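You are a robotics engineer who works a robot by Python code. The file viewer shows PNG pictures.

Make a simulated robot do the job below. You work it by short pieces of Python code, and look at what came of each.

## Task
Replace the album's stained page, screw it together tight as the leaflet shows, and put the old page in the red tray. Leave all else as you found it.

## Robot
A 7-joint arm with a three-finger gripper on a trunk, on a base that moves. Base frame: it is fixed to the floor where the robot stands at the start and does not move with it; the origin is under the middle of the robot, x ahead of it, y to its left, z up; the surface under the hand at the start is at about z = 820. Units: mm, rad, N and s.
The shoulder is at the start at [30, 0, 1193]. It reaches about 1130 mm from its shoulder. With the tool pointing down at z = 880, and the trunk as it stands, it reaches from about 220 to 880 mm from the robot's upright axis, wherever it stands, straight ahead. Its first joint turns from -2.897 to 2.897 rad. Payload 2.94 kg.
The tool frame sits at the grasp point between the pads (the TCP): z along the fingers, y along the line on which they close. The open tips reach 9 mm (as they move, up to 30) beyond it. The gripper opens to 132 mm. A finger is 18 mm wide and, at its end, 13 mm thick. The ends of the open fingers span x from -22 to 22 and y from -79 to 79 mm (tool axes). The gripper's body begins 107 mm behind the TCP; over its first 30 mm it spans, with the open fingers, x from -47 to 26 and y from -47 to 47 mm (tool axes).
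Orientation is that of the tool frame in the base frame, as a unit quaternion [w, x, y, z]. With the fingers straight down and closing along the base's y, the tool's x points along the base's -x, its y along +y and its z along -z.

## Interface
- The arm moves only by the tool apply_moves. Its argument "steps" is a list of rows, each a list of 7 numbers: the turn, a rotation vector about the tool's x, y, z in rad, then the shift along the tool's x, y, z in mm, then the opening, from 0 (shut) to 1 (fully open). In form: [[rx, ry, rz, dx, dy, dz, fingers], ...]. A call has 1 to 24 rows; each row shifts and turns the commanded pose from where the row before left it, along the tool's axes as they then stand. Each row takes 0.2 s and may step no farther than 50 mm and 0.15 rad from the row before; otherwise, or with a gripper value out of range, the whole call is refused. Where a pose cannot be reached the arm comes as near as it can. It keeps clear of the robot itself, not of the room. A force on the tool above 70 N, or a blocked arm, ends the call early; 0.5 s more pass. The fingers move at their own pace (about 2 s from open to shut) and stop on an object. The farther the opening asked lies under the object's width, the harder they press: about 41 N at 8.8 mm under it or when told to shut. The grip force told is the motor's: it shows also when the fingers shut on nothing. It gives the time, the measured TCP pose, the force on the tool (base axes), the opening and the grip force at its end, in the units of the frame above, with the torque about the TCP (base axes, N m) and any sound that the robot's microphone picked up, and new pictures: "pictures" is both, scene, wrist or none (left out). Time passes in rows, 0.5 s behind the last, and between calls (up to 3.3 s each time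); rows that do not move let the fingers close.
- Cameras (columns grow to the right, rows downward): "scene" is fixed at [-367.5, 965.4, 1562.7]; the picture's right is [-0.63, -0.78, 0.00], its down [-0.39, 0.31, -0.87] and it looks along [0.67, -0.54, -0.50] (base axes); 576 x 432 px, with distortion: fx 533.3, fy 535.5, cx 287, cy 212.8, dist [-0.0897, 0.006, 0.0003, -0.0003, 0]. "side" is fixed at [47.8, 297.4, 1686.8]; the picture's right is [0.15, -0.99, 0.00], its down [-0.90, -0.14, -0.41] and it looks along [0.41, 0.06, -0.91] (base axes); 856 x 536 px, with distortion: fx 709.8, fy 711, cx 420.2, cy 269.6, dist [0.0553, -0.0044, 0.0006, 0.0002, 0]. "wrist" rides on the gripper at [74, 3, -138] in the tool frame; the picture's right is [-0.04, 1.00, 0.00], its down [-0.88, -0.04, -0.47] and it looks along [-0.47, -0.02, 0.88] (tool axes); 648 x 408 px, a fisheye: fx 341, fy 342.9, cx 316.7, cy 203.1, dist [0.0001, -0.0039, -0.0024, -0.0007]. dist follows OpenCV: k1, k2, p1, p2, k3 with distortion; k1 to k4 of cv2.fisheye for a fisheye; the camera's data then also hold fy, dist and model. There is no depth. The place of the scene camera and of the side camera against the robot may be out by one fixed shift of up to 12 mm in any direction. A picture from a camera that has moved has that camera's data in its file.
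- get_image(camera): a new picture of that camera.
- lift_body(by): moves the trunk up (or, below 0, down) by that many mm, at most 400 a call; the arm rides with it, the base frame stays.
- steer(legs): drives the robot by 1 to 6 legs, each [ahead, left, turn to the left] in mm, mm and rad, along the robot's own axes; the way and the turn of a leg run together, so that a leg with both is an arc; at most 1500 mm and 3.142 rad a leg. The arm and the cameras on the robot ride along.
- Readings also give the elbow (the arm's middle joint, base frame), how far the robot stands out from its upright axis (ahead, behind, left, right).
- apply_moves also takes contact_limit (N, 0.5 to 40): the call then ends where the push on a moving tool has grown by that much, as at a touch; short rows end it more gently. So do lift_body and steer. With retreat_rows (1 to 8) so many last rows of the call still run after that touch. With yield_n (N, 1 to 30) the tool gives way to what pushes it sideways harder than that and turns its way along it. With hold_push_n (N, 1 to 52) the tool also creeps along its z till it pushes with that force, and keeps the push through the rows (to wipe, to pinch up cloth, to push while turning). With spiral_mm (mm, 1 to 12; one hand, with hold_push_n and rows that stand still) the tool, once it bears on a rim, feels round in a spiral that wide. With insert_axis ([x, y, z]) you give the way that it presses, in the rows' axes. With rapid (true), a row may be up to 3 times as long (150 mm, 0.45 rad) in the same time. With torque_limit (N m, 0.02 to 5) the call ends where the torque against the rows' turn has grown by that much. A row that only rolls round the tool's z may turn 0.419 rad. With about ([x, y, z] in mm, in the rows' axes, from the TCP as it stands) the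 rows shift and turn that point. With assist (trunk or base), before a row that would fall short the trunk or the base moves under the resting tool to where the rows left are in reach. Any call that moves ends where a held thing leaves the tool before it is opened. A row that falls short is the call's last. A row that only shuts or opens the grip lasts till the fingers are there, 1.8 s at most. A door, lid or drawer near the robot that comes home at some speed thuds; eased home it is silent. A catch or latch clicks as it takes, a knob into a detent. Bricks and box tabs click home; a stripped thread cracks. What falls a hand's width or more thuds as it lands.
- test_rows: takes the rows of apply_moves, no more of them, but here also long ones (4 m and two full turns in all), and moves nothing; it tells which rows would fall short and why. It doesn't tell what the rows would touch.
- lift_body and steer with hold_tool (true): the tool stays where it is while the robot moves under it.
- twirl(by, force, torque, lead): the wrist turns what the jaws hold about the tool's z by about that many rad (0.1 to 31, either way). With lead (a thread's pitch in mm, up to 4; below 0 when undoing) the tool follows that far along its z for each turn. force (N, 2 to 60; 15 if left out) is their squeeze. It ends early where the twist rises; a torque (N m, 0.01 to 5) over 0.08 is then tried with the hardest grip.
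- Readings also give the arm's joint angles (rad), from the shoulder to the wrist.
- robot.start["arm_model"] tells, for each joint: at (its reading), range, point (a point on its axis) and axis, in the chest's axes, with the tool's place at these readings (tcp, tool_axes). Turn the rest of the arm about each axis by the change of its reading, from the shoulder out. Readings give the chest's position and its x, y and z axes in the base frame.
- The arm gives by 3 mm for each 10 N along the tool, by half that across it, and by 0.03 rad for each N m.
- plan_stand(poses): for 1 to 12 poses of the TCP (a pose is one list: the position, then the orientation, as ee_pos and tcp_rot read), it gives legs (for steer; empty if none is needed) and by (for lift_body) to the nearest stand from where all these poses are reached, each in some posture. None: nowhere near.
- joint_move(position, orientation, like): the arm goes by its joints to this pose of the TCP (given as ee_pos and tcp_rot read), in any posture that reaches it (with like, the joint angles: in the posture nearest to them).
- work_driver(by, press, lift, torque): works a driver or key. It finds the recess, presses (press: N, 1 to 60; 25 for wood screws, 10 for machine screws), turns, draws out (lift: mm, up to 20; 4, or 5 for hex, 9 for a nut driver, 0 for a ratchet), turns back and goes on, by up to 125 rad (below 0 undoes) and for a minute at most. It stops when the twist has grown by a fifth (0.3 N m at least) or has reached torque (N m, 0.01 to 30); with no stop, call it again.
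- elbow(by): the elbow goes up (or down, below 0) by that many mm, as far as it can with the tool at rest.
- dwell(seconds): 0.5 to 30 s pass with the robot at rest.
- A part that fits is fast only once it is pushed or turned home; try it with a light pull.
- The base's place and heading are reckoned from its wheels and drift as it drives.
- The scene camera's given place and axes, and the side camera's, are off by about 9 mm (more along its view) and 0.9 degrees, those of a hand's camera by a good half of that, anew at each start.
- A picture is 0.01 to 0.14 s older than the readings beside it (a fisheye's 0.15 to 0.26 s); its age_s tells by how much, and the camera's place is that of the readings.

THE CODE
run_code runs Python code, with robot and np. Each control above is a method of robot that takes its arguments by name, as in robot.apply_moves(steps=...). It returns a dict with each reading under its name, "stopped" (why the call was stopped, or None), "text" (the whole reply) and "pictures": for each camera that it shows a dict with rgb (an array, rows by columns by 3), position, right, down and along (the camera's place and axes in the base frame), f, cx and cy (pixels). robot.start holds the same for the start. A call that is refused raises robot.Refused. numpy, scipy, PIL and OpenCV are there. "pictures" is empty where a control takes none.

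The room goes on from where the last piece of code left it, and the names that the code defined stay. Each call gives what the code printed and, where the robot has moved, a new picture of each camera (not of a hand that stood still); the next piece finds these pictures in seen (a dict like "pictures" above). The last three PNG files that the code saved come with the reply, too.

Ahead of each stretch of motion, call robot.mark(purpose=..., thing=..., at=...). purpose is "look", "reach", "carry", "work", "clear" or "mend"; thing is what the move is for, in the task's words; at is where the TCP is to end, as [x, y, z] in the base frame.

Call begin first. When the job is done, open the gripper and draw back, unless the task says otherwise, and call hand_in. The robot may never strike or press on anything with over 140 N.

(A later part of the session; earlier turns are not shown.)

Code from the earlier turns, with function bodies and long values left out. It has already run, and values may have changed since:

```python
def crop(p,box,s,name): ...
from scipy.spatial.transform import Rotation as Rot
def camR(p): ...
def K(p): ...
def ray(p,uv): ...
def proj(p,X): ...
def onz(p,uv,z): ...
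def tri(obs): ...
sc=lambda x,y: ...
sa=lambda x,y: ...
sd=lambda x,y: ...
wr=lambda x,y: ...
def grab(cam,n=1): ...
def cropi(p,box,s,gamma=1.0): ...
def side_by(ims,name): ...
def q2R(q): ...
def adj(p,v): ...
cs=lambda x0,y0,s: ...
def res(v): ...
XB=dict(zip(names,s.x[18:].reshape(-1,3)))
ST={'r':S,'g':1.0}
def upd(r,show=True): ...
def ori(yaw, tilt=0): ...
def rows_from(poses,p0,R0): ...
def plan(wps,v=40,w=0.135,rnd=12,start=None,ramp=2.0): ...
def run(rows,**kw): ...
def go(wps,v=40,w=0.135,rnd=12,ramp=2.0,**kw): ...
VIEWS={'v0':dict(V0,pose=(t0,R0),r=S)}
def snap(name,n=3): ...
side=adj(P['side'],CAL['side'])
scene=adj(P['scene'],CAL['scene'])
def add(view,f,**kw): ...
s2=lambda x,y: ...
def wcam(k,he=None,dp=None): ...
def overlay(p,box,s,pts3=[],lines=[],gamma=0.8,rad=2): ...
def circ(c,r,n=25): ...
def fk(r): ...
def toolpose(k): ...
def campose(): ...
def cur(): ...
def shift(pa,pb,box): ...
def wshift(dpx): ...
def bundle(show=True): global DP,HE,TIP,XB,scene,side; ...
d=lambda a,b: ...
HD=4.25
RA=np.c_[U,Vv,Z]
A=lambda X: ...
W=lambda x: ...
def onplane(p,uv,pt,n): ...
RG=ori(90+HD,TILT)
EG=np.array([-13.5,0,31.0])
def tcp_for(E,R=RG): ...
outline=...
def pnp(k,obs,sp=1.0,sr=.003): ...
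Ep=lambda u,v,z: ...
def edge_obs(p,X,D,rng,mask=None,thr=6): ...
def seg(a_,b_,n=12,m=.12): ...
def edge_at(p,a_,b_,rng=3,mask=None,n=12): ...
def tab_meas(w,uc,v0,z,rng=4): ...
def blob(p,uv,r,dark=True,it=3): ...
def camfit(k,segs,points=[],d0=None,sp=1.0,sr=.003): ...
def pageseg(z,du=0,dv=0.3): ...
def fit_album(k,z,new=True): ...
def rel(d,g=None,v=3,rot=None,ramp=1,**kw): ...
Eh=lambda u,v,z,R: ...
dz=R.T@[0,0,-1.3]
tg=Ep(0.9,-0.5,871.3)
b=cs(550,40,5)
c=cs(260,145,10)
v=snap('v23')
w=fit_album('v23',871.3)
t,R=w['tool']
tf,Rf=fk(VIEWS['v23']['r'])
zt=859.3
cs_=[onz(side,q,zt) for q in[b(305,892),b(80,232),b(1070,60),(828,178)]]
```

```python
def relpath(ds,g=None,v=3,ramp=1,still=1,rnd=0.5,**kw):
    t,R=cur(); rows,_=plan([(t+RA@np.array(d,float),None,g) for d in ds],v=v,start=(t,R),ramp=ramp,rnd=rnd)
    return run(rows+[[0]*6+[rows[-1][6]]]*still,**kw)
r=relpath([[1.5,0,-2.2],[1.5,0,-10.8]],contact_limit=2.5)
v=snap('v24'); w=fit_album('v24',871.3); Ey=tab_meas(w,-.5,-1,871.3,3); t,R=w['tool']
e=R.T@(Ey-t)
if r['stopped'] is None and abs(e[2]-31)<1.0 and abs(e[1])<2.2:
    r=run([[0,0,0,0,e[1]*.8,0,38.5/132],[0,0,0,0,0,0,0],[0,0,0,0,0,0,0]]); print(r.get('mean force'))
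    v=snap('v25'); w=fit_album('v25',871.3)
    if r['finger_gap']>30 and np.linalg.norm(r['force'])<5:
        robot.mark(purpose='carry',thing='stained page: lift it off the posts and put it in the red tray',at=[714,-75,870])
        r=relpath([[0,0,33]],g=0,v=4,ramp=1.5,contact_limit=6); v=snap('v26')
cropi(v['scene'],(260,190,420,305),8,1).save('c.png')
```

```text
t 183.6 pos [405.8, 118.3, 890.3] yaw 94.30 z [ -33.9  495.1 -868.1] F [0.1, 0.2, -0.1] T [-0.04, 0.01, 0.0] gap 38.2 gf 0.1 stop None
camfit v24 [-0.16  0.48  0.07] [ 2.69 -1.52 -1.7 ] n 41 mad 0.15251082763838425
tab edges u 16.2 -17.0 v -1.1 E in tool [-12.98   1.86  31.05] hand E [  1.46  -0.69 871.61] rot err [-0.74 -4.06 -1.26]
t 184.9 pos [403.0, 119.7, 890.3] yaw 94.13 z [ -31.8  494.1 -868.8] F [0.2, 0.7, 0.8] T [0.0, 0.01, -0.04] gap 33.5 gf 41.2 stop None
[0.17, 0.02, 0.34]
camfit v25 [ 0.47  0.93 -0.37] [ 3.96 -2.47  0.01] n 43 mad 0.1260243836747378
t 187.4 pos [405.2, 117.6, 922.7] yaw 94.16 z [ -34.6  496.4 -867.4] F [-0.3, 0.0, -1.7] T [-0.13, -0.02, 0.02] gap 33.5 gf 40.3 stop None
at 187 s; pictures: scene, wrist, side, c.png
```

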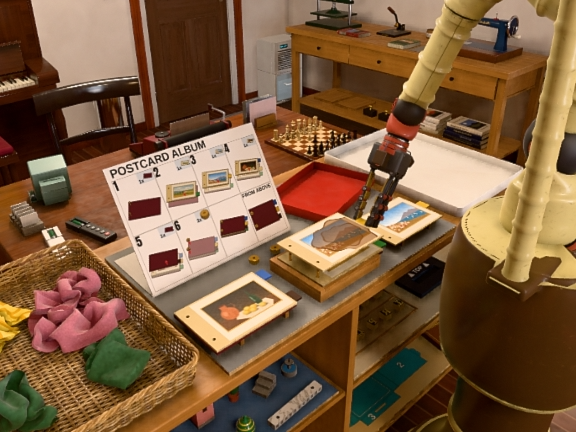

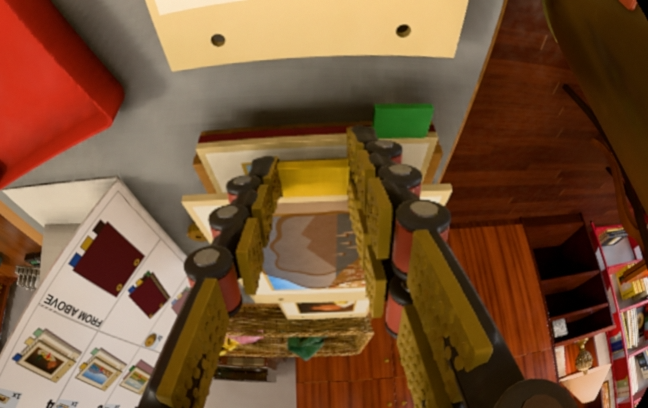

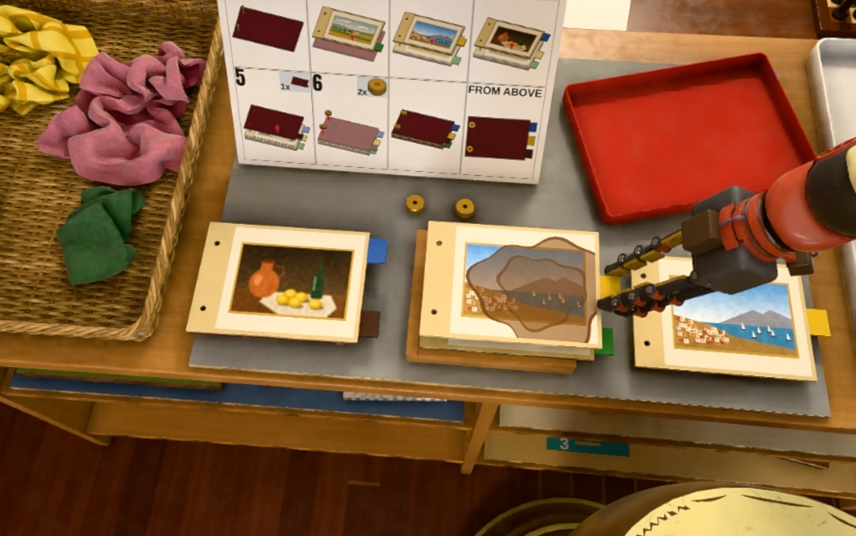

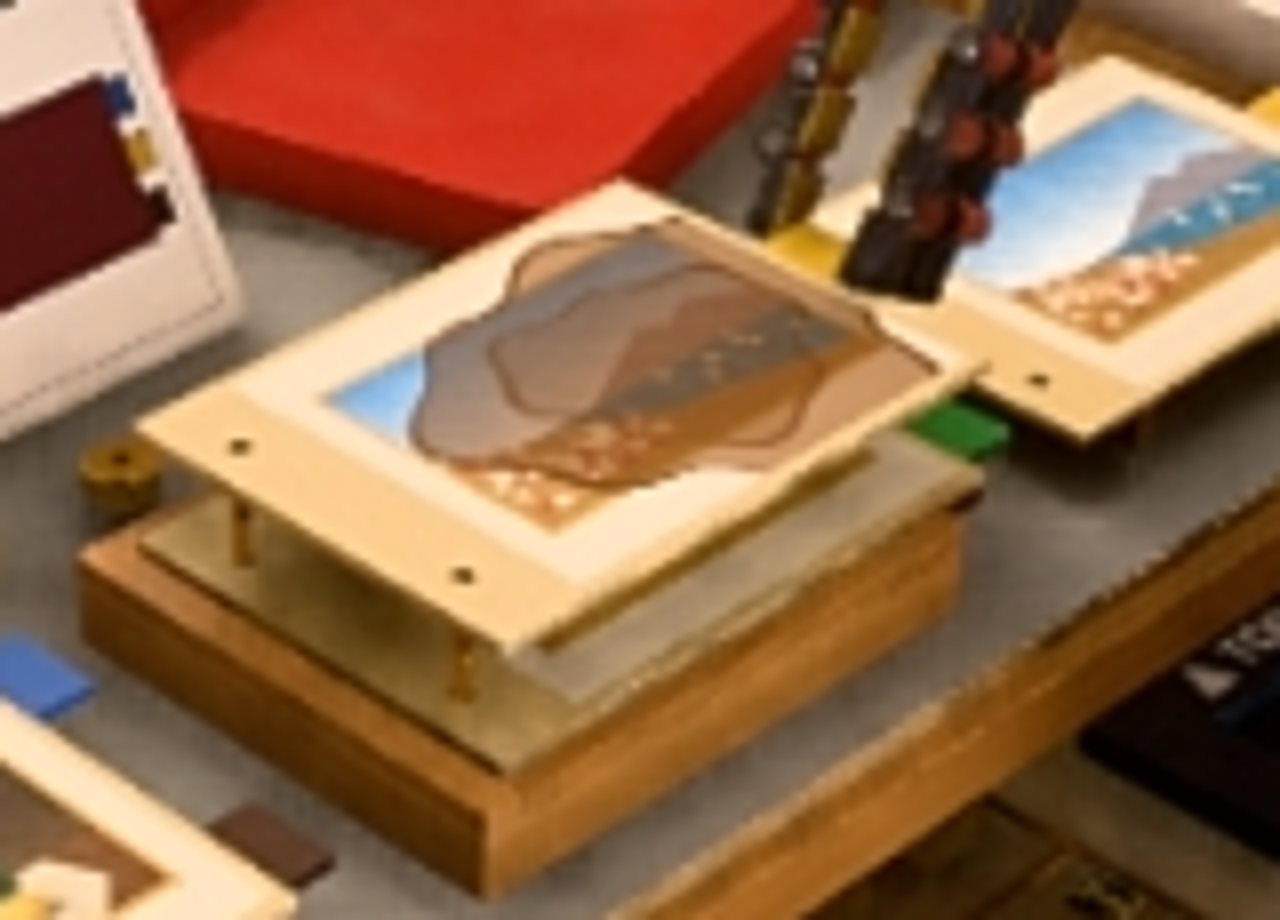

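```python
print(ST['r']['joint angles'])
t,R=cur(); dr=np.array([np.cos(np.radians(110)),np.sin(np.radians(110)),0]); Et=np.array([676.3,28.3,0])-82*dr
RT=ori(110,26.8); Rm=ori(100,30)
wps=[(t+[0,0,16],None,0),(tcp_for([490,-15,922],Rm),Rm,0),(tcp_for(Et+[0,0,912],RT),RT,0),(tcp_for(Et+[0,0,860],RT),RT,0)]
rows,_=plan(wps,v=28,rnd=10,ramp=3); rows+=[[0]*7]
tt=robot.test_rows(steps=rows[:24])['text']; print(len(rows),tt)
if 'every row' in tt:
    r=run(rows); print(r['joint angles'])
    v=snap('v27'); t,R=cur(); print(t+R@EG)
    cropi(v['scene'],(260,120,420,235),9,0.8).save('c.png'); cropi(v['side'],(395,220,635,385),6,1).save('b.png')
```

```text
[0.042, -0.185, 1.138, 1.742, 0.866, 0.709, -2.431]
21 every row is in reach
t 192.2 pos [711.8, -73.4, 878.5] yaw 109.92 z [-153.6  421.4 -893.8] F [-1.1, 0.4, -0.9] T [-0.15, -0.05, -0.02] gap 33.5 gf 40.9 stop None
[0.255, 0.794, 0.648, 0.784, 0.407, 1.218, -2.375]
[702.69 -48.12 856.6 ]
at 192 s; pictures: scene, wrist, side, c.png, b.png
```

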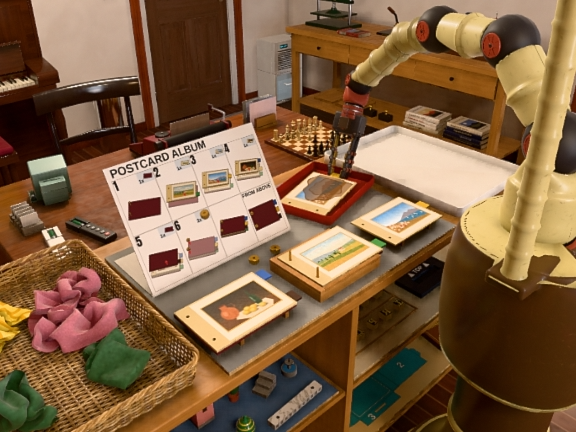

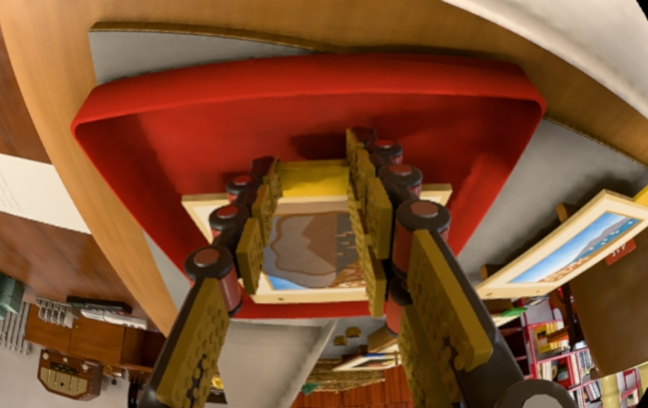

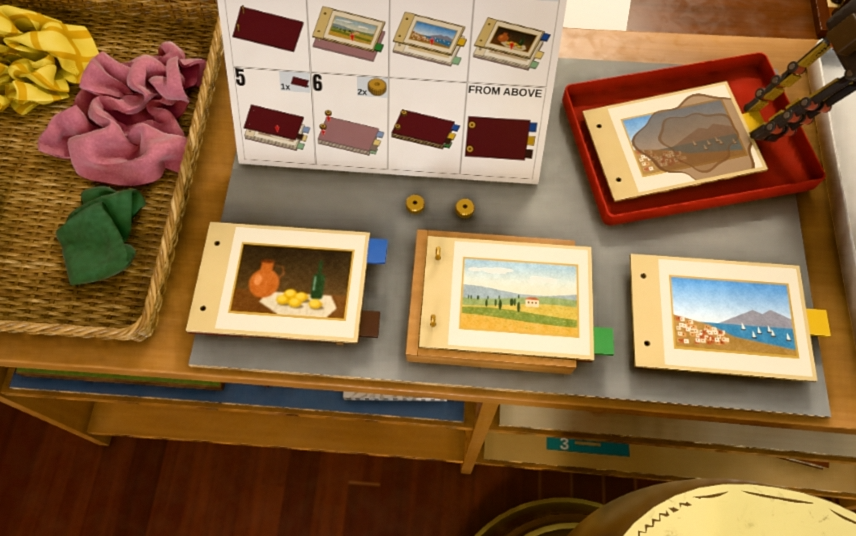

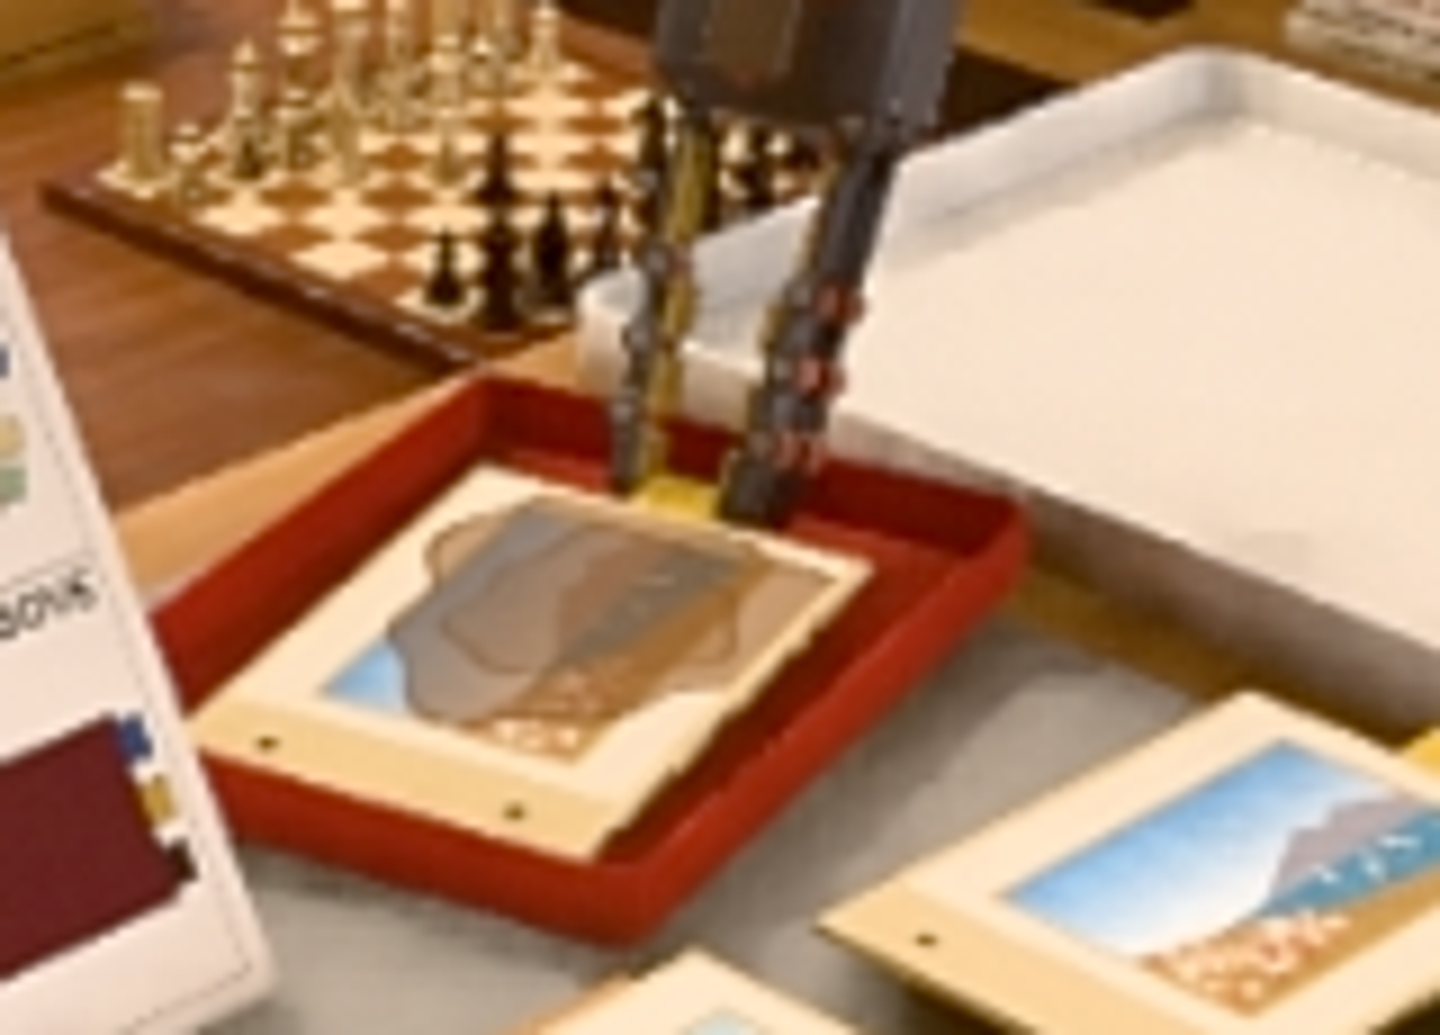

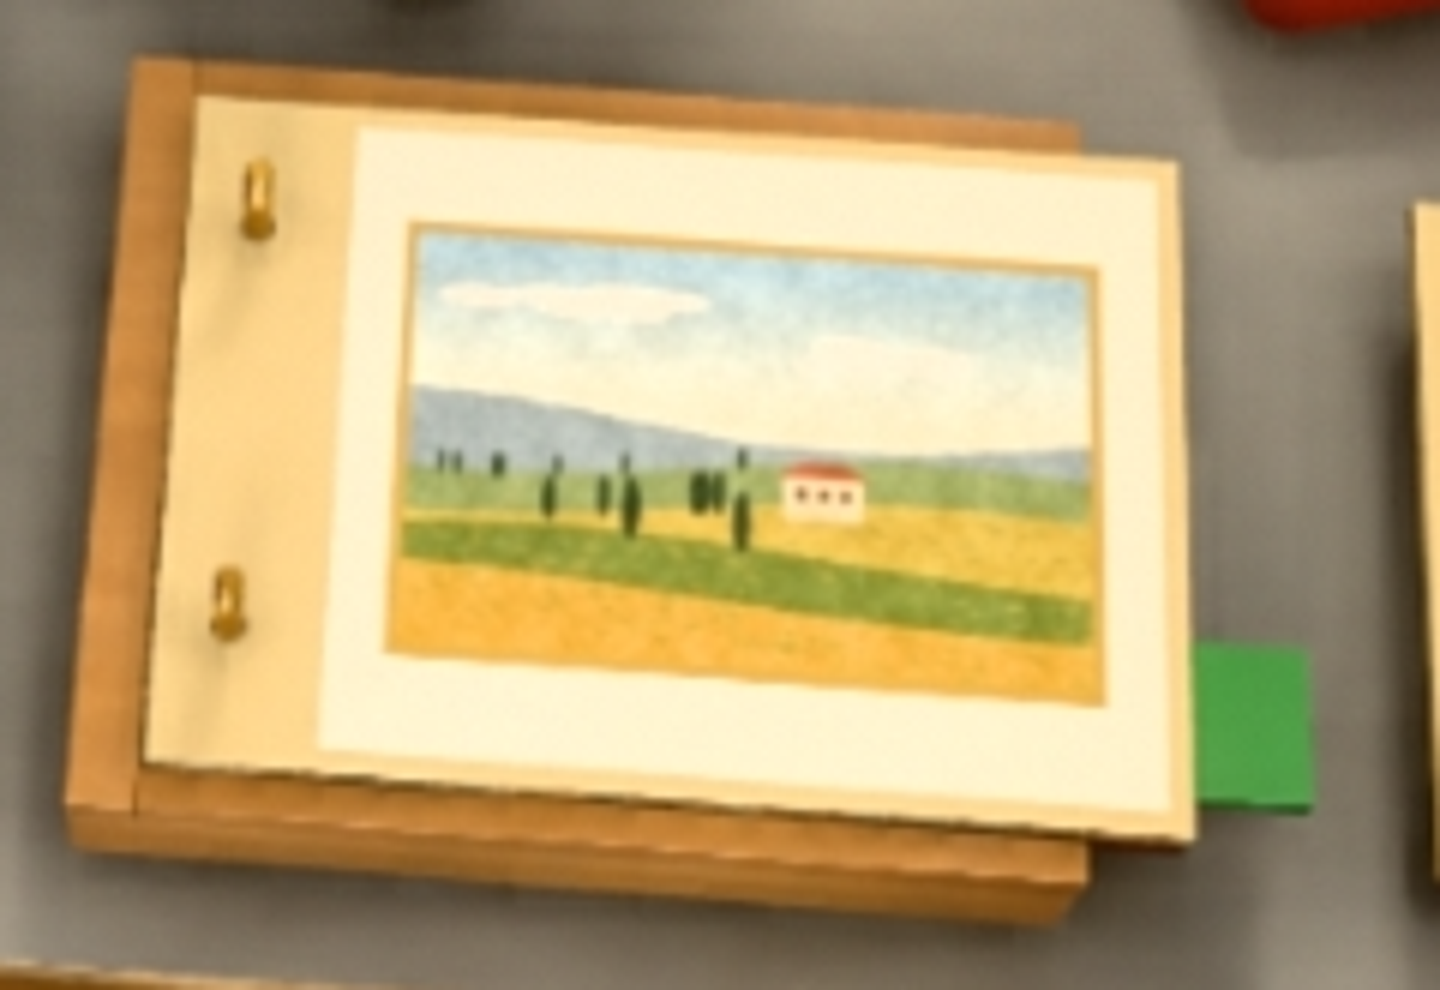

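```python
r=relpath([[0,0,-12]],g=0,v=2,ramp=0,still=0,contact_limit=2.5); t,R=cur(); print(t+R@EG)
robot.mark(purpose='clear',thing='stained page in the red tray',at=list(t+[0,0,50]))
run([[0,0,0,0,0,0,42/132],[0,0,0,0,0,0,42/132]])
t,R=cur(); RN=ori(94.0,30); En=W([-1.5,-260.4,854.6]); tg=tcp_for(En,RN)
rows,_=plan([(t+[0,0,52],None,None),(tg+[0,0,48],RN,None),(tg+[0,0,20],RN,None)],v=38,rnd=9,ramp=3); rows+=[[0]*6+[42/132]]*2
tt=robot.test_rows(steps=rows+rows_from([(tg,RN,.3)],tg+[0,0,20],RN))['text']; print(len(rows),tt)
if 'every row' in tt:
    robot.mark(purpose='reach',thing="new page's tab",at=list(tg))
    r=run(rows); print(r['joint angles'])
    v=snap('v28'); w=wcam('v28')
    NC=[XB[k] for k in('newNR','newNL','newFL','newFR')]
    overlay(w,(120,40,500,320),4,[],[NC+[NC[0]]],gamma=.9).save('a.png')
```

```text
t 194.1 pos [712.8, -74.2, 871.3] yaw 110.01 z [-154.4  423.9 -892.5] F [-0.6, 0.5, 0.3] T [-0.11, -0.05, 0.03] gap 33.5 gf 41.1 stop stopped in row 6: the force on the tool changed by as much as was asked; the commanded pose now lies on the row's line, as far along as the tool got
[702.93 -48.99 849.01]
t 195.0 pos [712.2, -72.8, 870.4] yaw 110.01 z [-154.4  423.9 -892.5] F [-0.4, 0.4, -0.1] T [0.04, -0.02, 0.0] gap 42.1 gf 0.0 stop None
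15 every row is in reach
t 198.3 pos [422.2, -139.7, 892.2] yaw 93.77 z [ -32.9  499.2 -865.9] F [0.2, 0.1, -0.2] T [-0.03, -0.06, 0.01] gap 42.1 gf 0.0 stop None
[0.602, 0.119, 1.042, 1.484, 0.522, 0.909, -2.651]
at 198 s; pictures: scene, wrist, side, a.png
```

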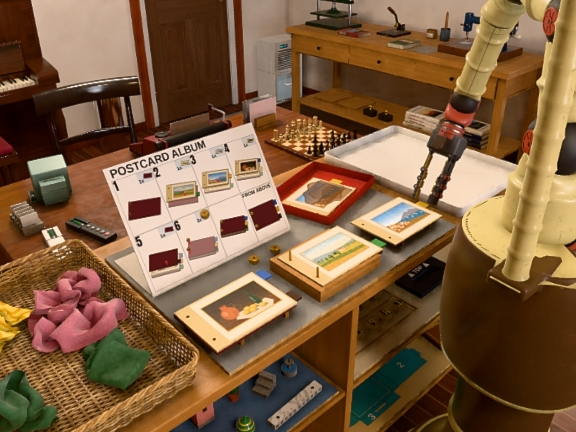

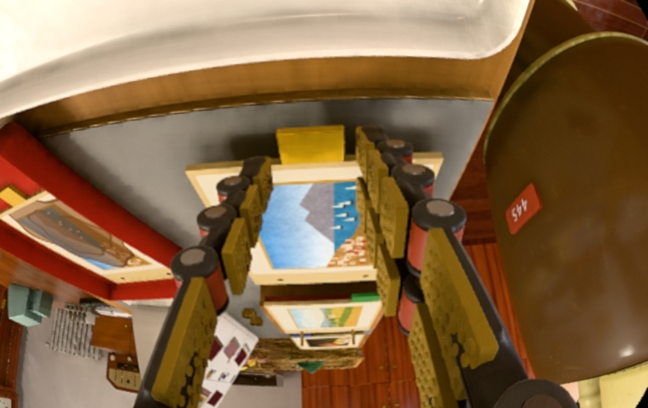

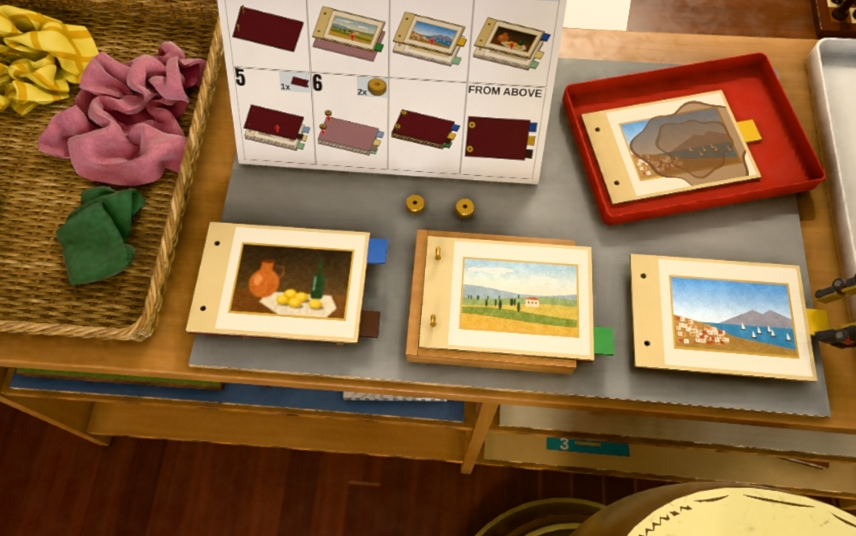

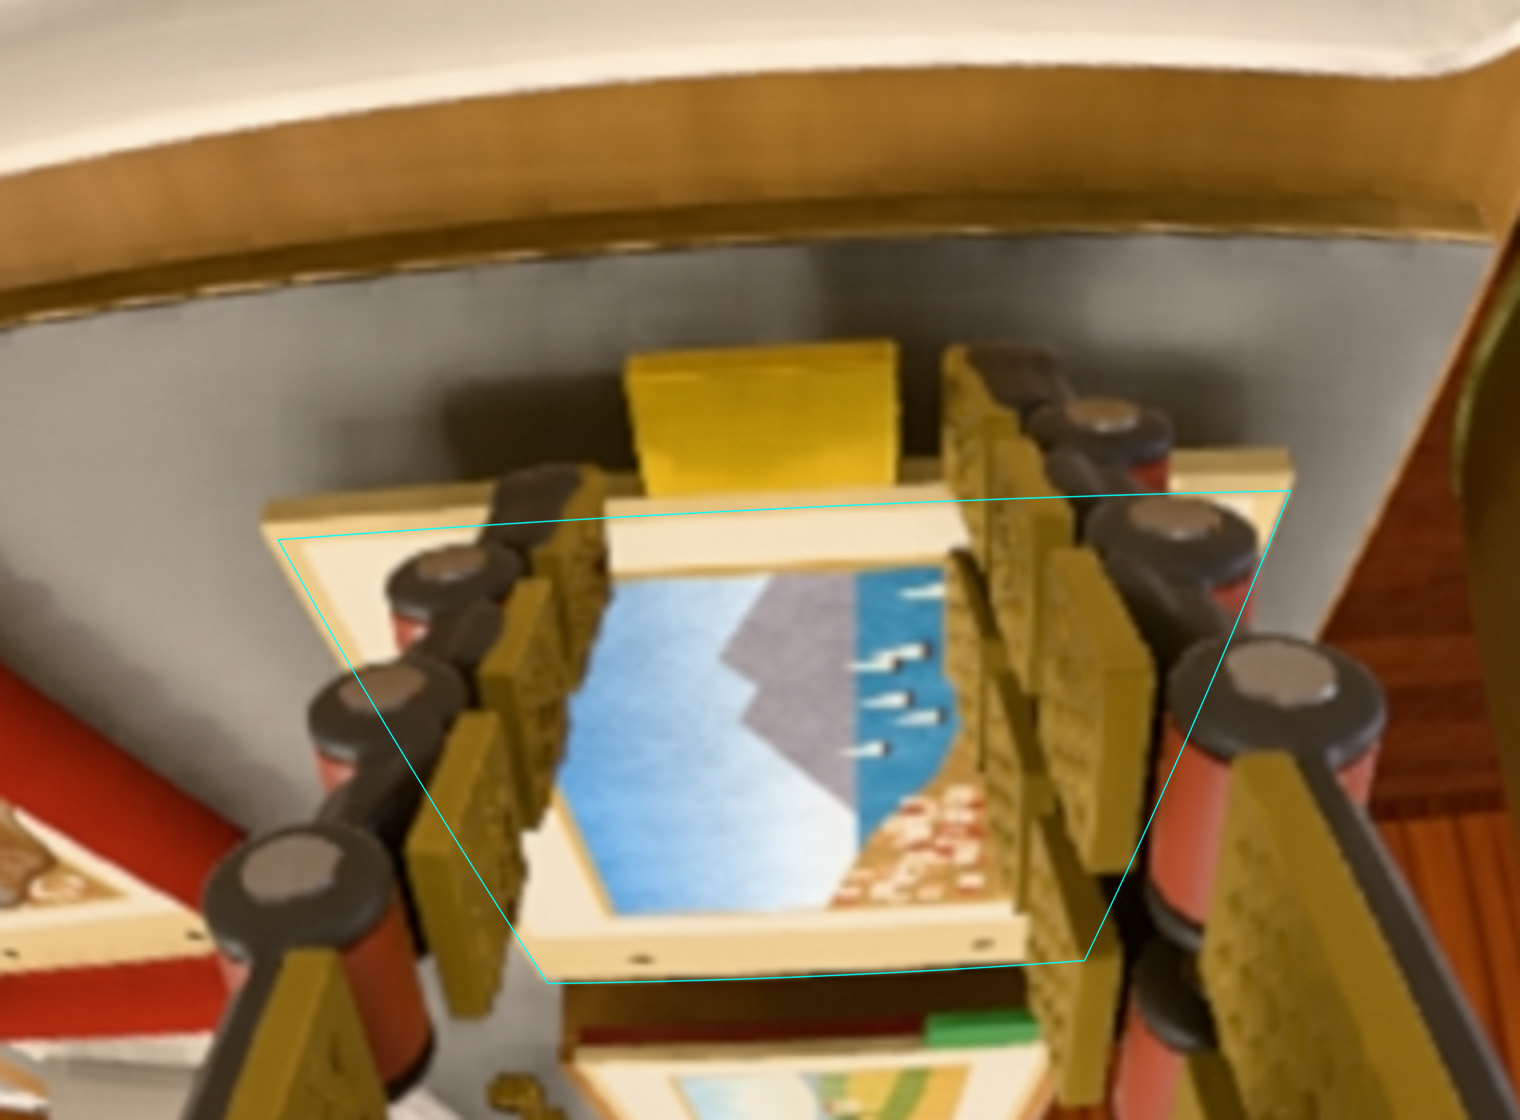

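```python
a=cs(120,40,4); w=wcam('v28')
hF=blob(w,a(641,960),4); hN=blob(w,a(983,944),4); print(hF,hN)
print([A(XB[k]) for k in('newFR','newNR','newFL','newNL')])
w=pnp('v28',[(W([73.1,-260.9,854.3]),a(262,526)),(W([-75.9,-260.4,854.3]),a(1296,475)),(XB['holeF'],hF),(XB['holeN'],hN),(W([74.4,0,866.3]),a(575,1062))],sp=1.5,sr=.004)
En=tab_meas(w,-1.5,-261,854.3); t,R=w['tool']; print(t-fk(VIEWS['v28']['r'])[0])
print('white tray edge',[A(onz(w,a(980,66),z)) for z in(830,850,865)])
# same corners in the settled album view, for comparison
w23=wcam('v23',HE,DP['v23']); print(proj(w23,W([[74.4,0,871.3],[-74.4,0,871.3]])))
side_by([cropi(w23,(170,165,210,205),12,1),cropi(w23,(430,155,470,195),12,1)],'a.png')
```

```text
[279.91 279.96] [365.17 275.62]
[array([  72.79, -260.56,  854.14]), array([ -75.48, -260.11,  854.13]), array([ 74.22, -51.76, 854.13]), array([-75.37, -51.17, 854.11])]
pnp v28 [-0.83  3.46 -0.26] [2.65 0.84 0.53] rms 0.3595833772748139
tab edges u 16.0 -18.1 v -261.0 E in tool [-2.27 -0.88 46.99] hand E [  -1.89 -259.31  873.77] rot err [ 1.84  1.51 -4.99]
[ 1.86  4.54 -1.87]
white tray edge [array([ -29.61, -312.36,  830.  ]), array([ -26.31, -326.15,  850.  ]), array([ -23.84, -336.5 ,  865.  ])]
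[[182.97 184.68]
 [445.15 173.2 ]]
at 198 s; pictures: a.png
```

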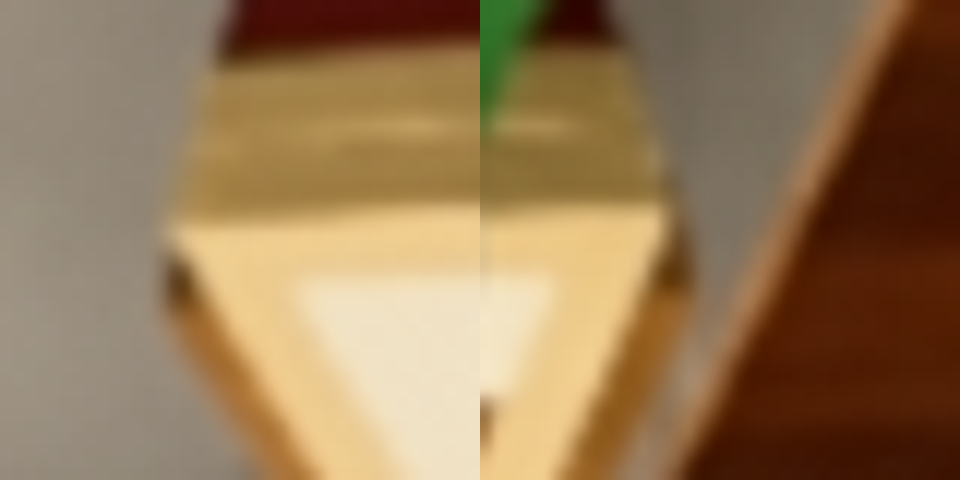

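```python
r=relpath([[0.85,-1.3,-19.0]],g=39/132,v=5,ramp=1.5,contact_limit=2.5)
v=snap('v29')
def pageseg2(c0,hd,z):
    Rr=Rot.from_euler('z',hd-HD,degrees=True).as_matrix()
    c=[W(np.array([*c0,z])+Rr@[x,y,0]) for x,y in[(-74.5,-.2),(-74.5,209.4),(74.5,209.4),(74.5,-.2),(20,-.2),(-20,-.2)]]
    return [seg(c[i],c[i+1],24,.02) for i in range(3)]+[seg(c[3],c[4],14,.04),seg(c[5],c[0],14,.04)]
w=wcam('v29',HE,DP['v28'])
w=camfit('v29',pageseg2((-1.4,-260.5),4.0,854.3),[(XB[h],blob(w,proj(w,XB[h]),4)) for h in('holeF','holeN')][:0],d0=DP['v28'],sp=2,sr=.004)
En=tab_meas(w,-1.1,-261,854.3,3); t,R=w['tool']; e=R.T@(En-t)
overlay(w,(120,100,500,320),4,[XB['holeF'],XB['holeN']],[NC+[NC[0]]],gamma=.9,rad=1).save('a.png')
if r['stopped'] is None and abs(e[2]-31)<0.9 and abs(e[1])<2.2:
    r=run([[0,0,0,0,e[1]*.8,0,39/132],[0,0,0,0,0,0,0],[0,0,0,0,0,0,0]]); print(r.get('mean force'))
    v=snap('v30')
    cropi(v['wrist'],(120,100,500,320),4,.9).save('b.png')
```

```text
t 199.9 pos [421.6, -142.9, 875.6] yaw 93.77 z [ -32.9  499.2 -865.9] F [0.2, 0.3, -0.5] T [0.01, 0.02, -0.01] gap 38.8 gf 0.1 stop None
camfit v29 [-0.11  2.04  0.29] [-0.79 -3.34 -0.98] n 26 mad 0.15462886896028696
tab edges u 15.4 -18.5 v -261.0 E in tool [-13.37  -0.12  32.36] hand E [  -1.67 -261.58  855.55] rot err [ 2.76  1.78 -5.29]
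at 200 s; pictures: scene, wrist, side, a.png
```

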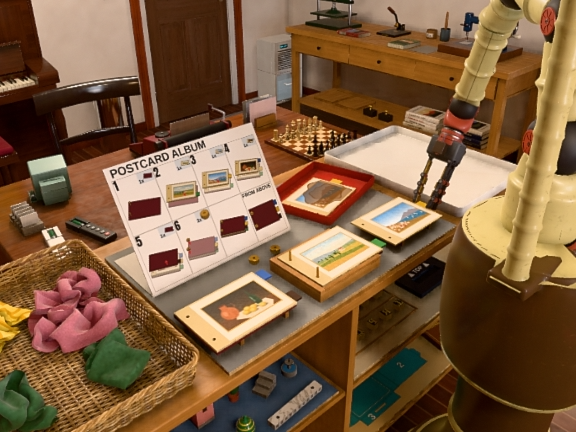

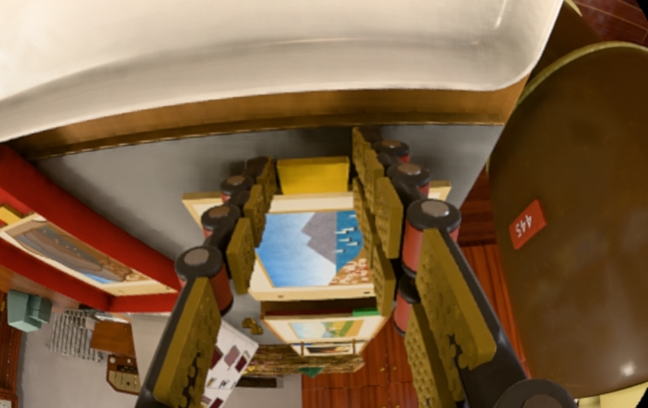

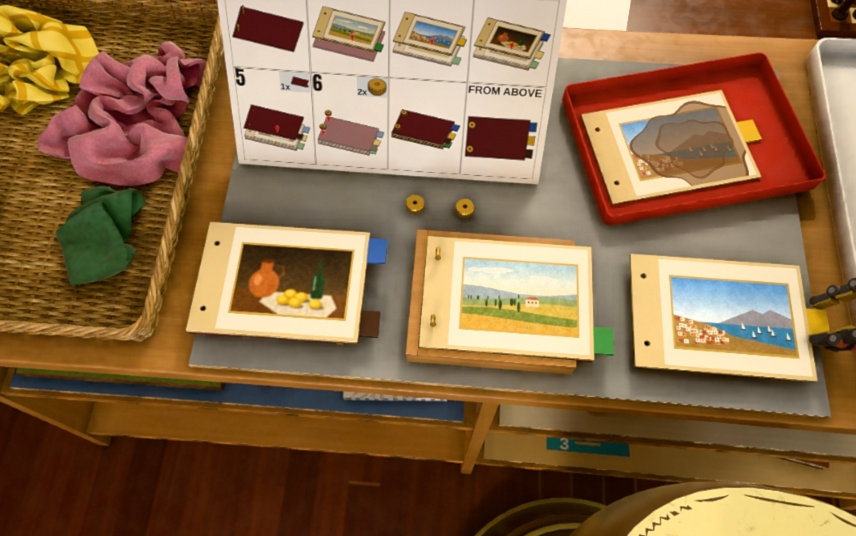

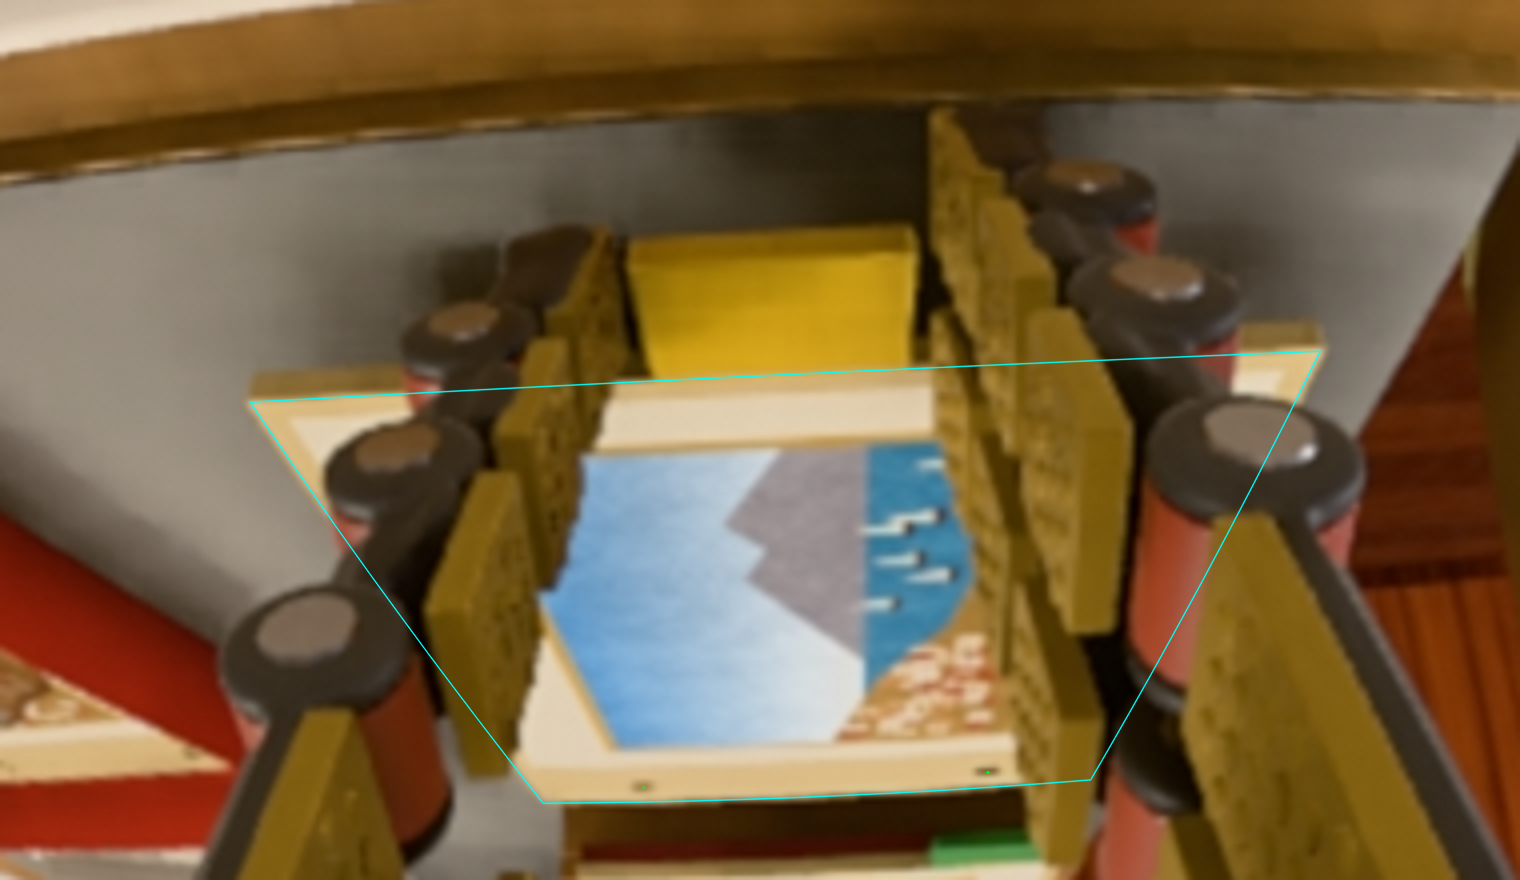

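```python
r=run([[0,0,0,-0.3,0,1.2,39/132],[0,0,0,0,0,0,0],[0,0,0,0,0,0,0]]); print(r.get('mean force'))
v=snap('v30')
if r['finger_gap']>30 and np.linalg.norm(r['force'])<5:
    robot.mark(purpose='carry',thing='new page: onto the two posts',at=list(Ep(0,0,871.3)))
    t,R=cur(); R2=Rot.from_rotvec(RA@[0.003,0,0.004]).as_matrix()@R
    rows,_=plan([(t+[0,0,63],None,0),(Eh(0,-1,918,R2),R2,0),(Eh(0,-1,904,R2),R2,0)],v=26,rnd=8,ramp=3)
    r=run(rows+[[0]*7]*2); v=snap('v31')
    side_by([cropi(VIEWS[k]['wrist'],(230,140,400,320),4.5,0.9) for k in('v26','v31')],'a.png')
    side_by([cropi(VIEWS[k]['side'],(400,215,480,370),6,1) for k in('v26','v31','v29')],'b.png')
    cropi(v['scene'],(260,190,420,305),8,1).save('c.png')
```

```text
t 201.2 pos [422.8, -141.9, 874.1] yaw 93.80 z [ -34.3  500.3 -865.1] F [-0.8, -0.1, -0.2] T [-0.04, -0.07, -0.01] gap 33.9 gf 41.0 stop None
[0.32, -0.07, 0.12]
t 205.7 pos [404.2, 120.1, 922.2] yaw 94.39 z [ -39.6  500.3 -865. ] F [0.1, -0.4, -0.7] T [-0.12, 0.01, -0.03] gap 33.9 gf 41.4 stop None
at 206 s; pictures: scene, wrist, side, a.png, b.png, c.png
```

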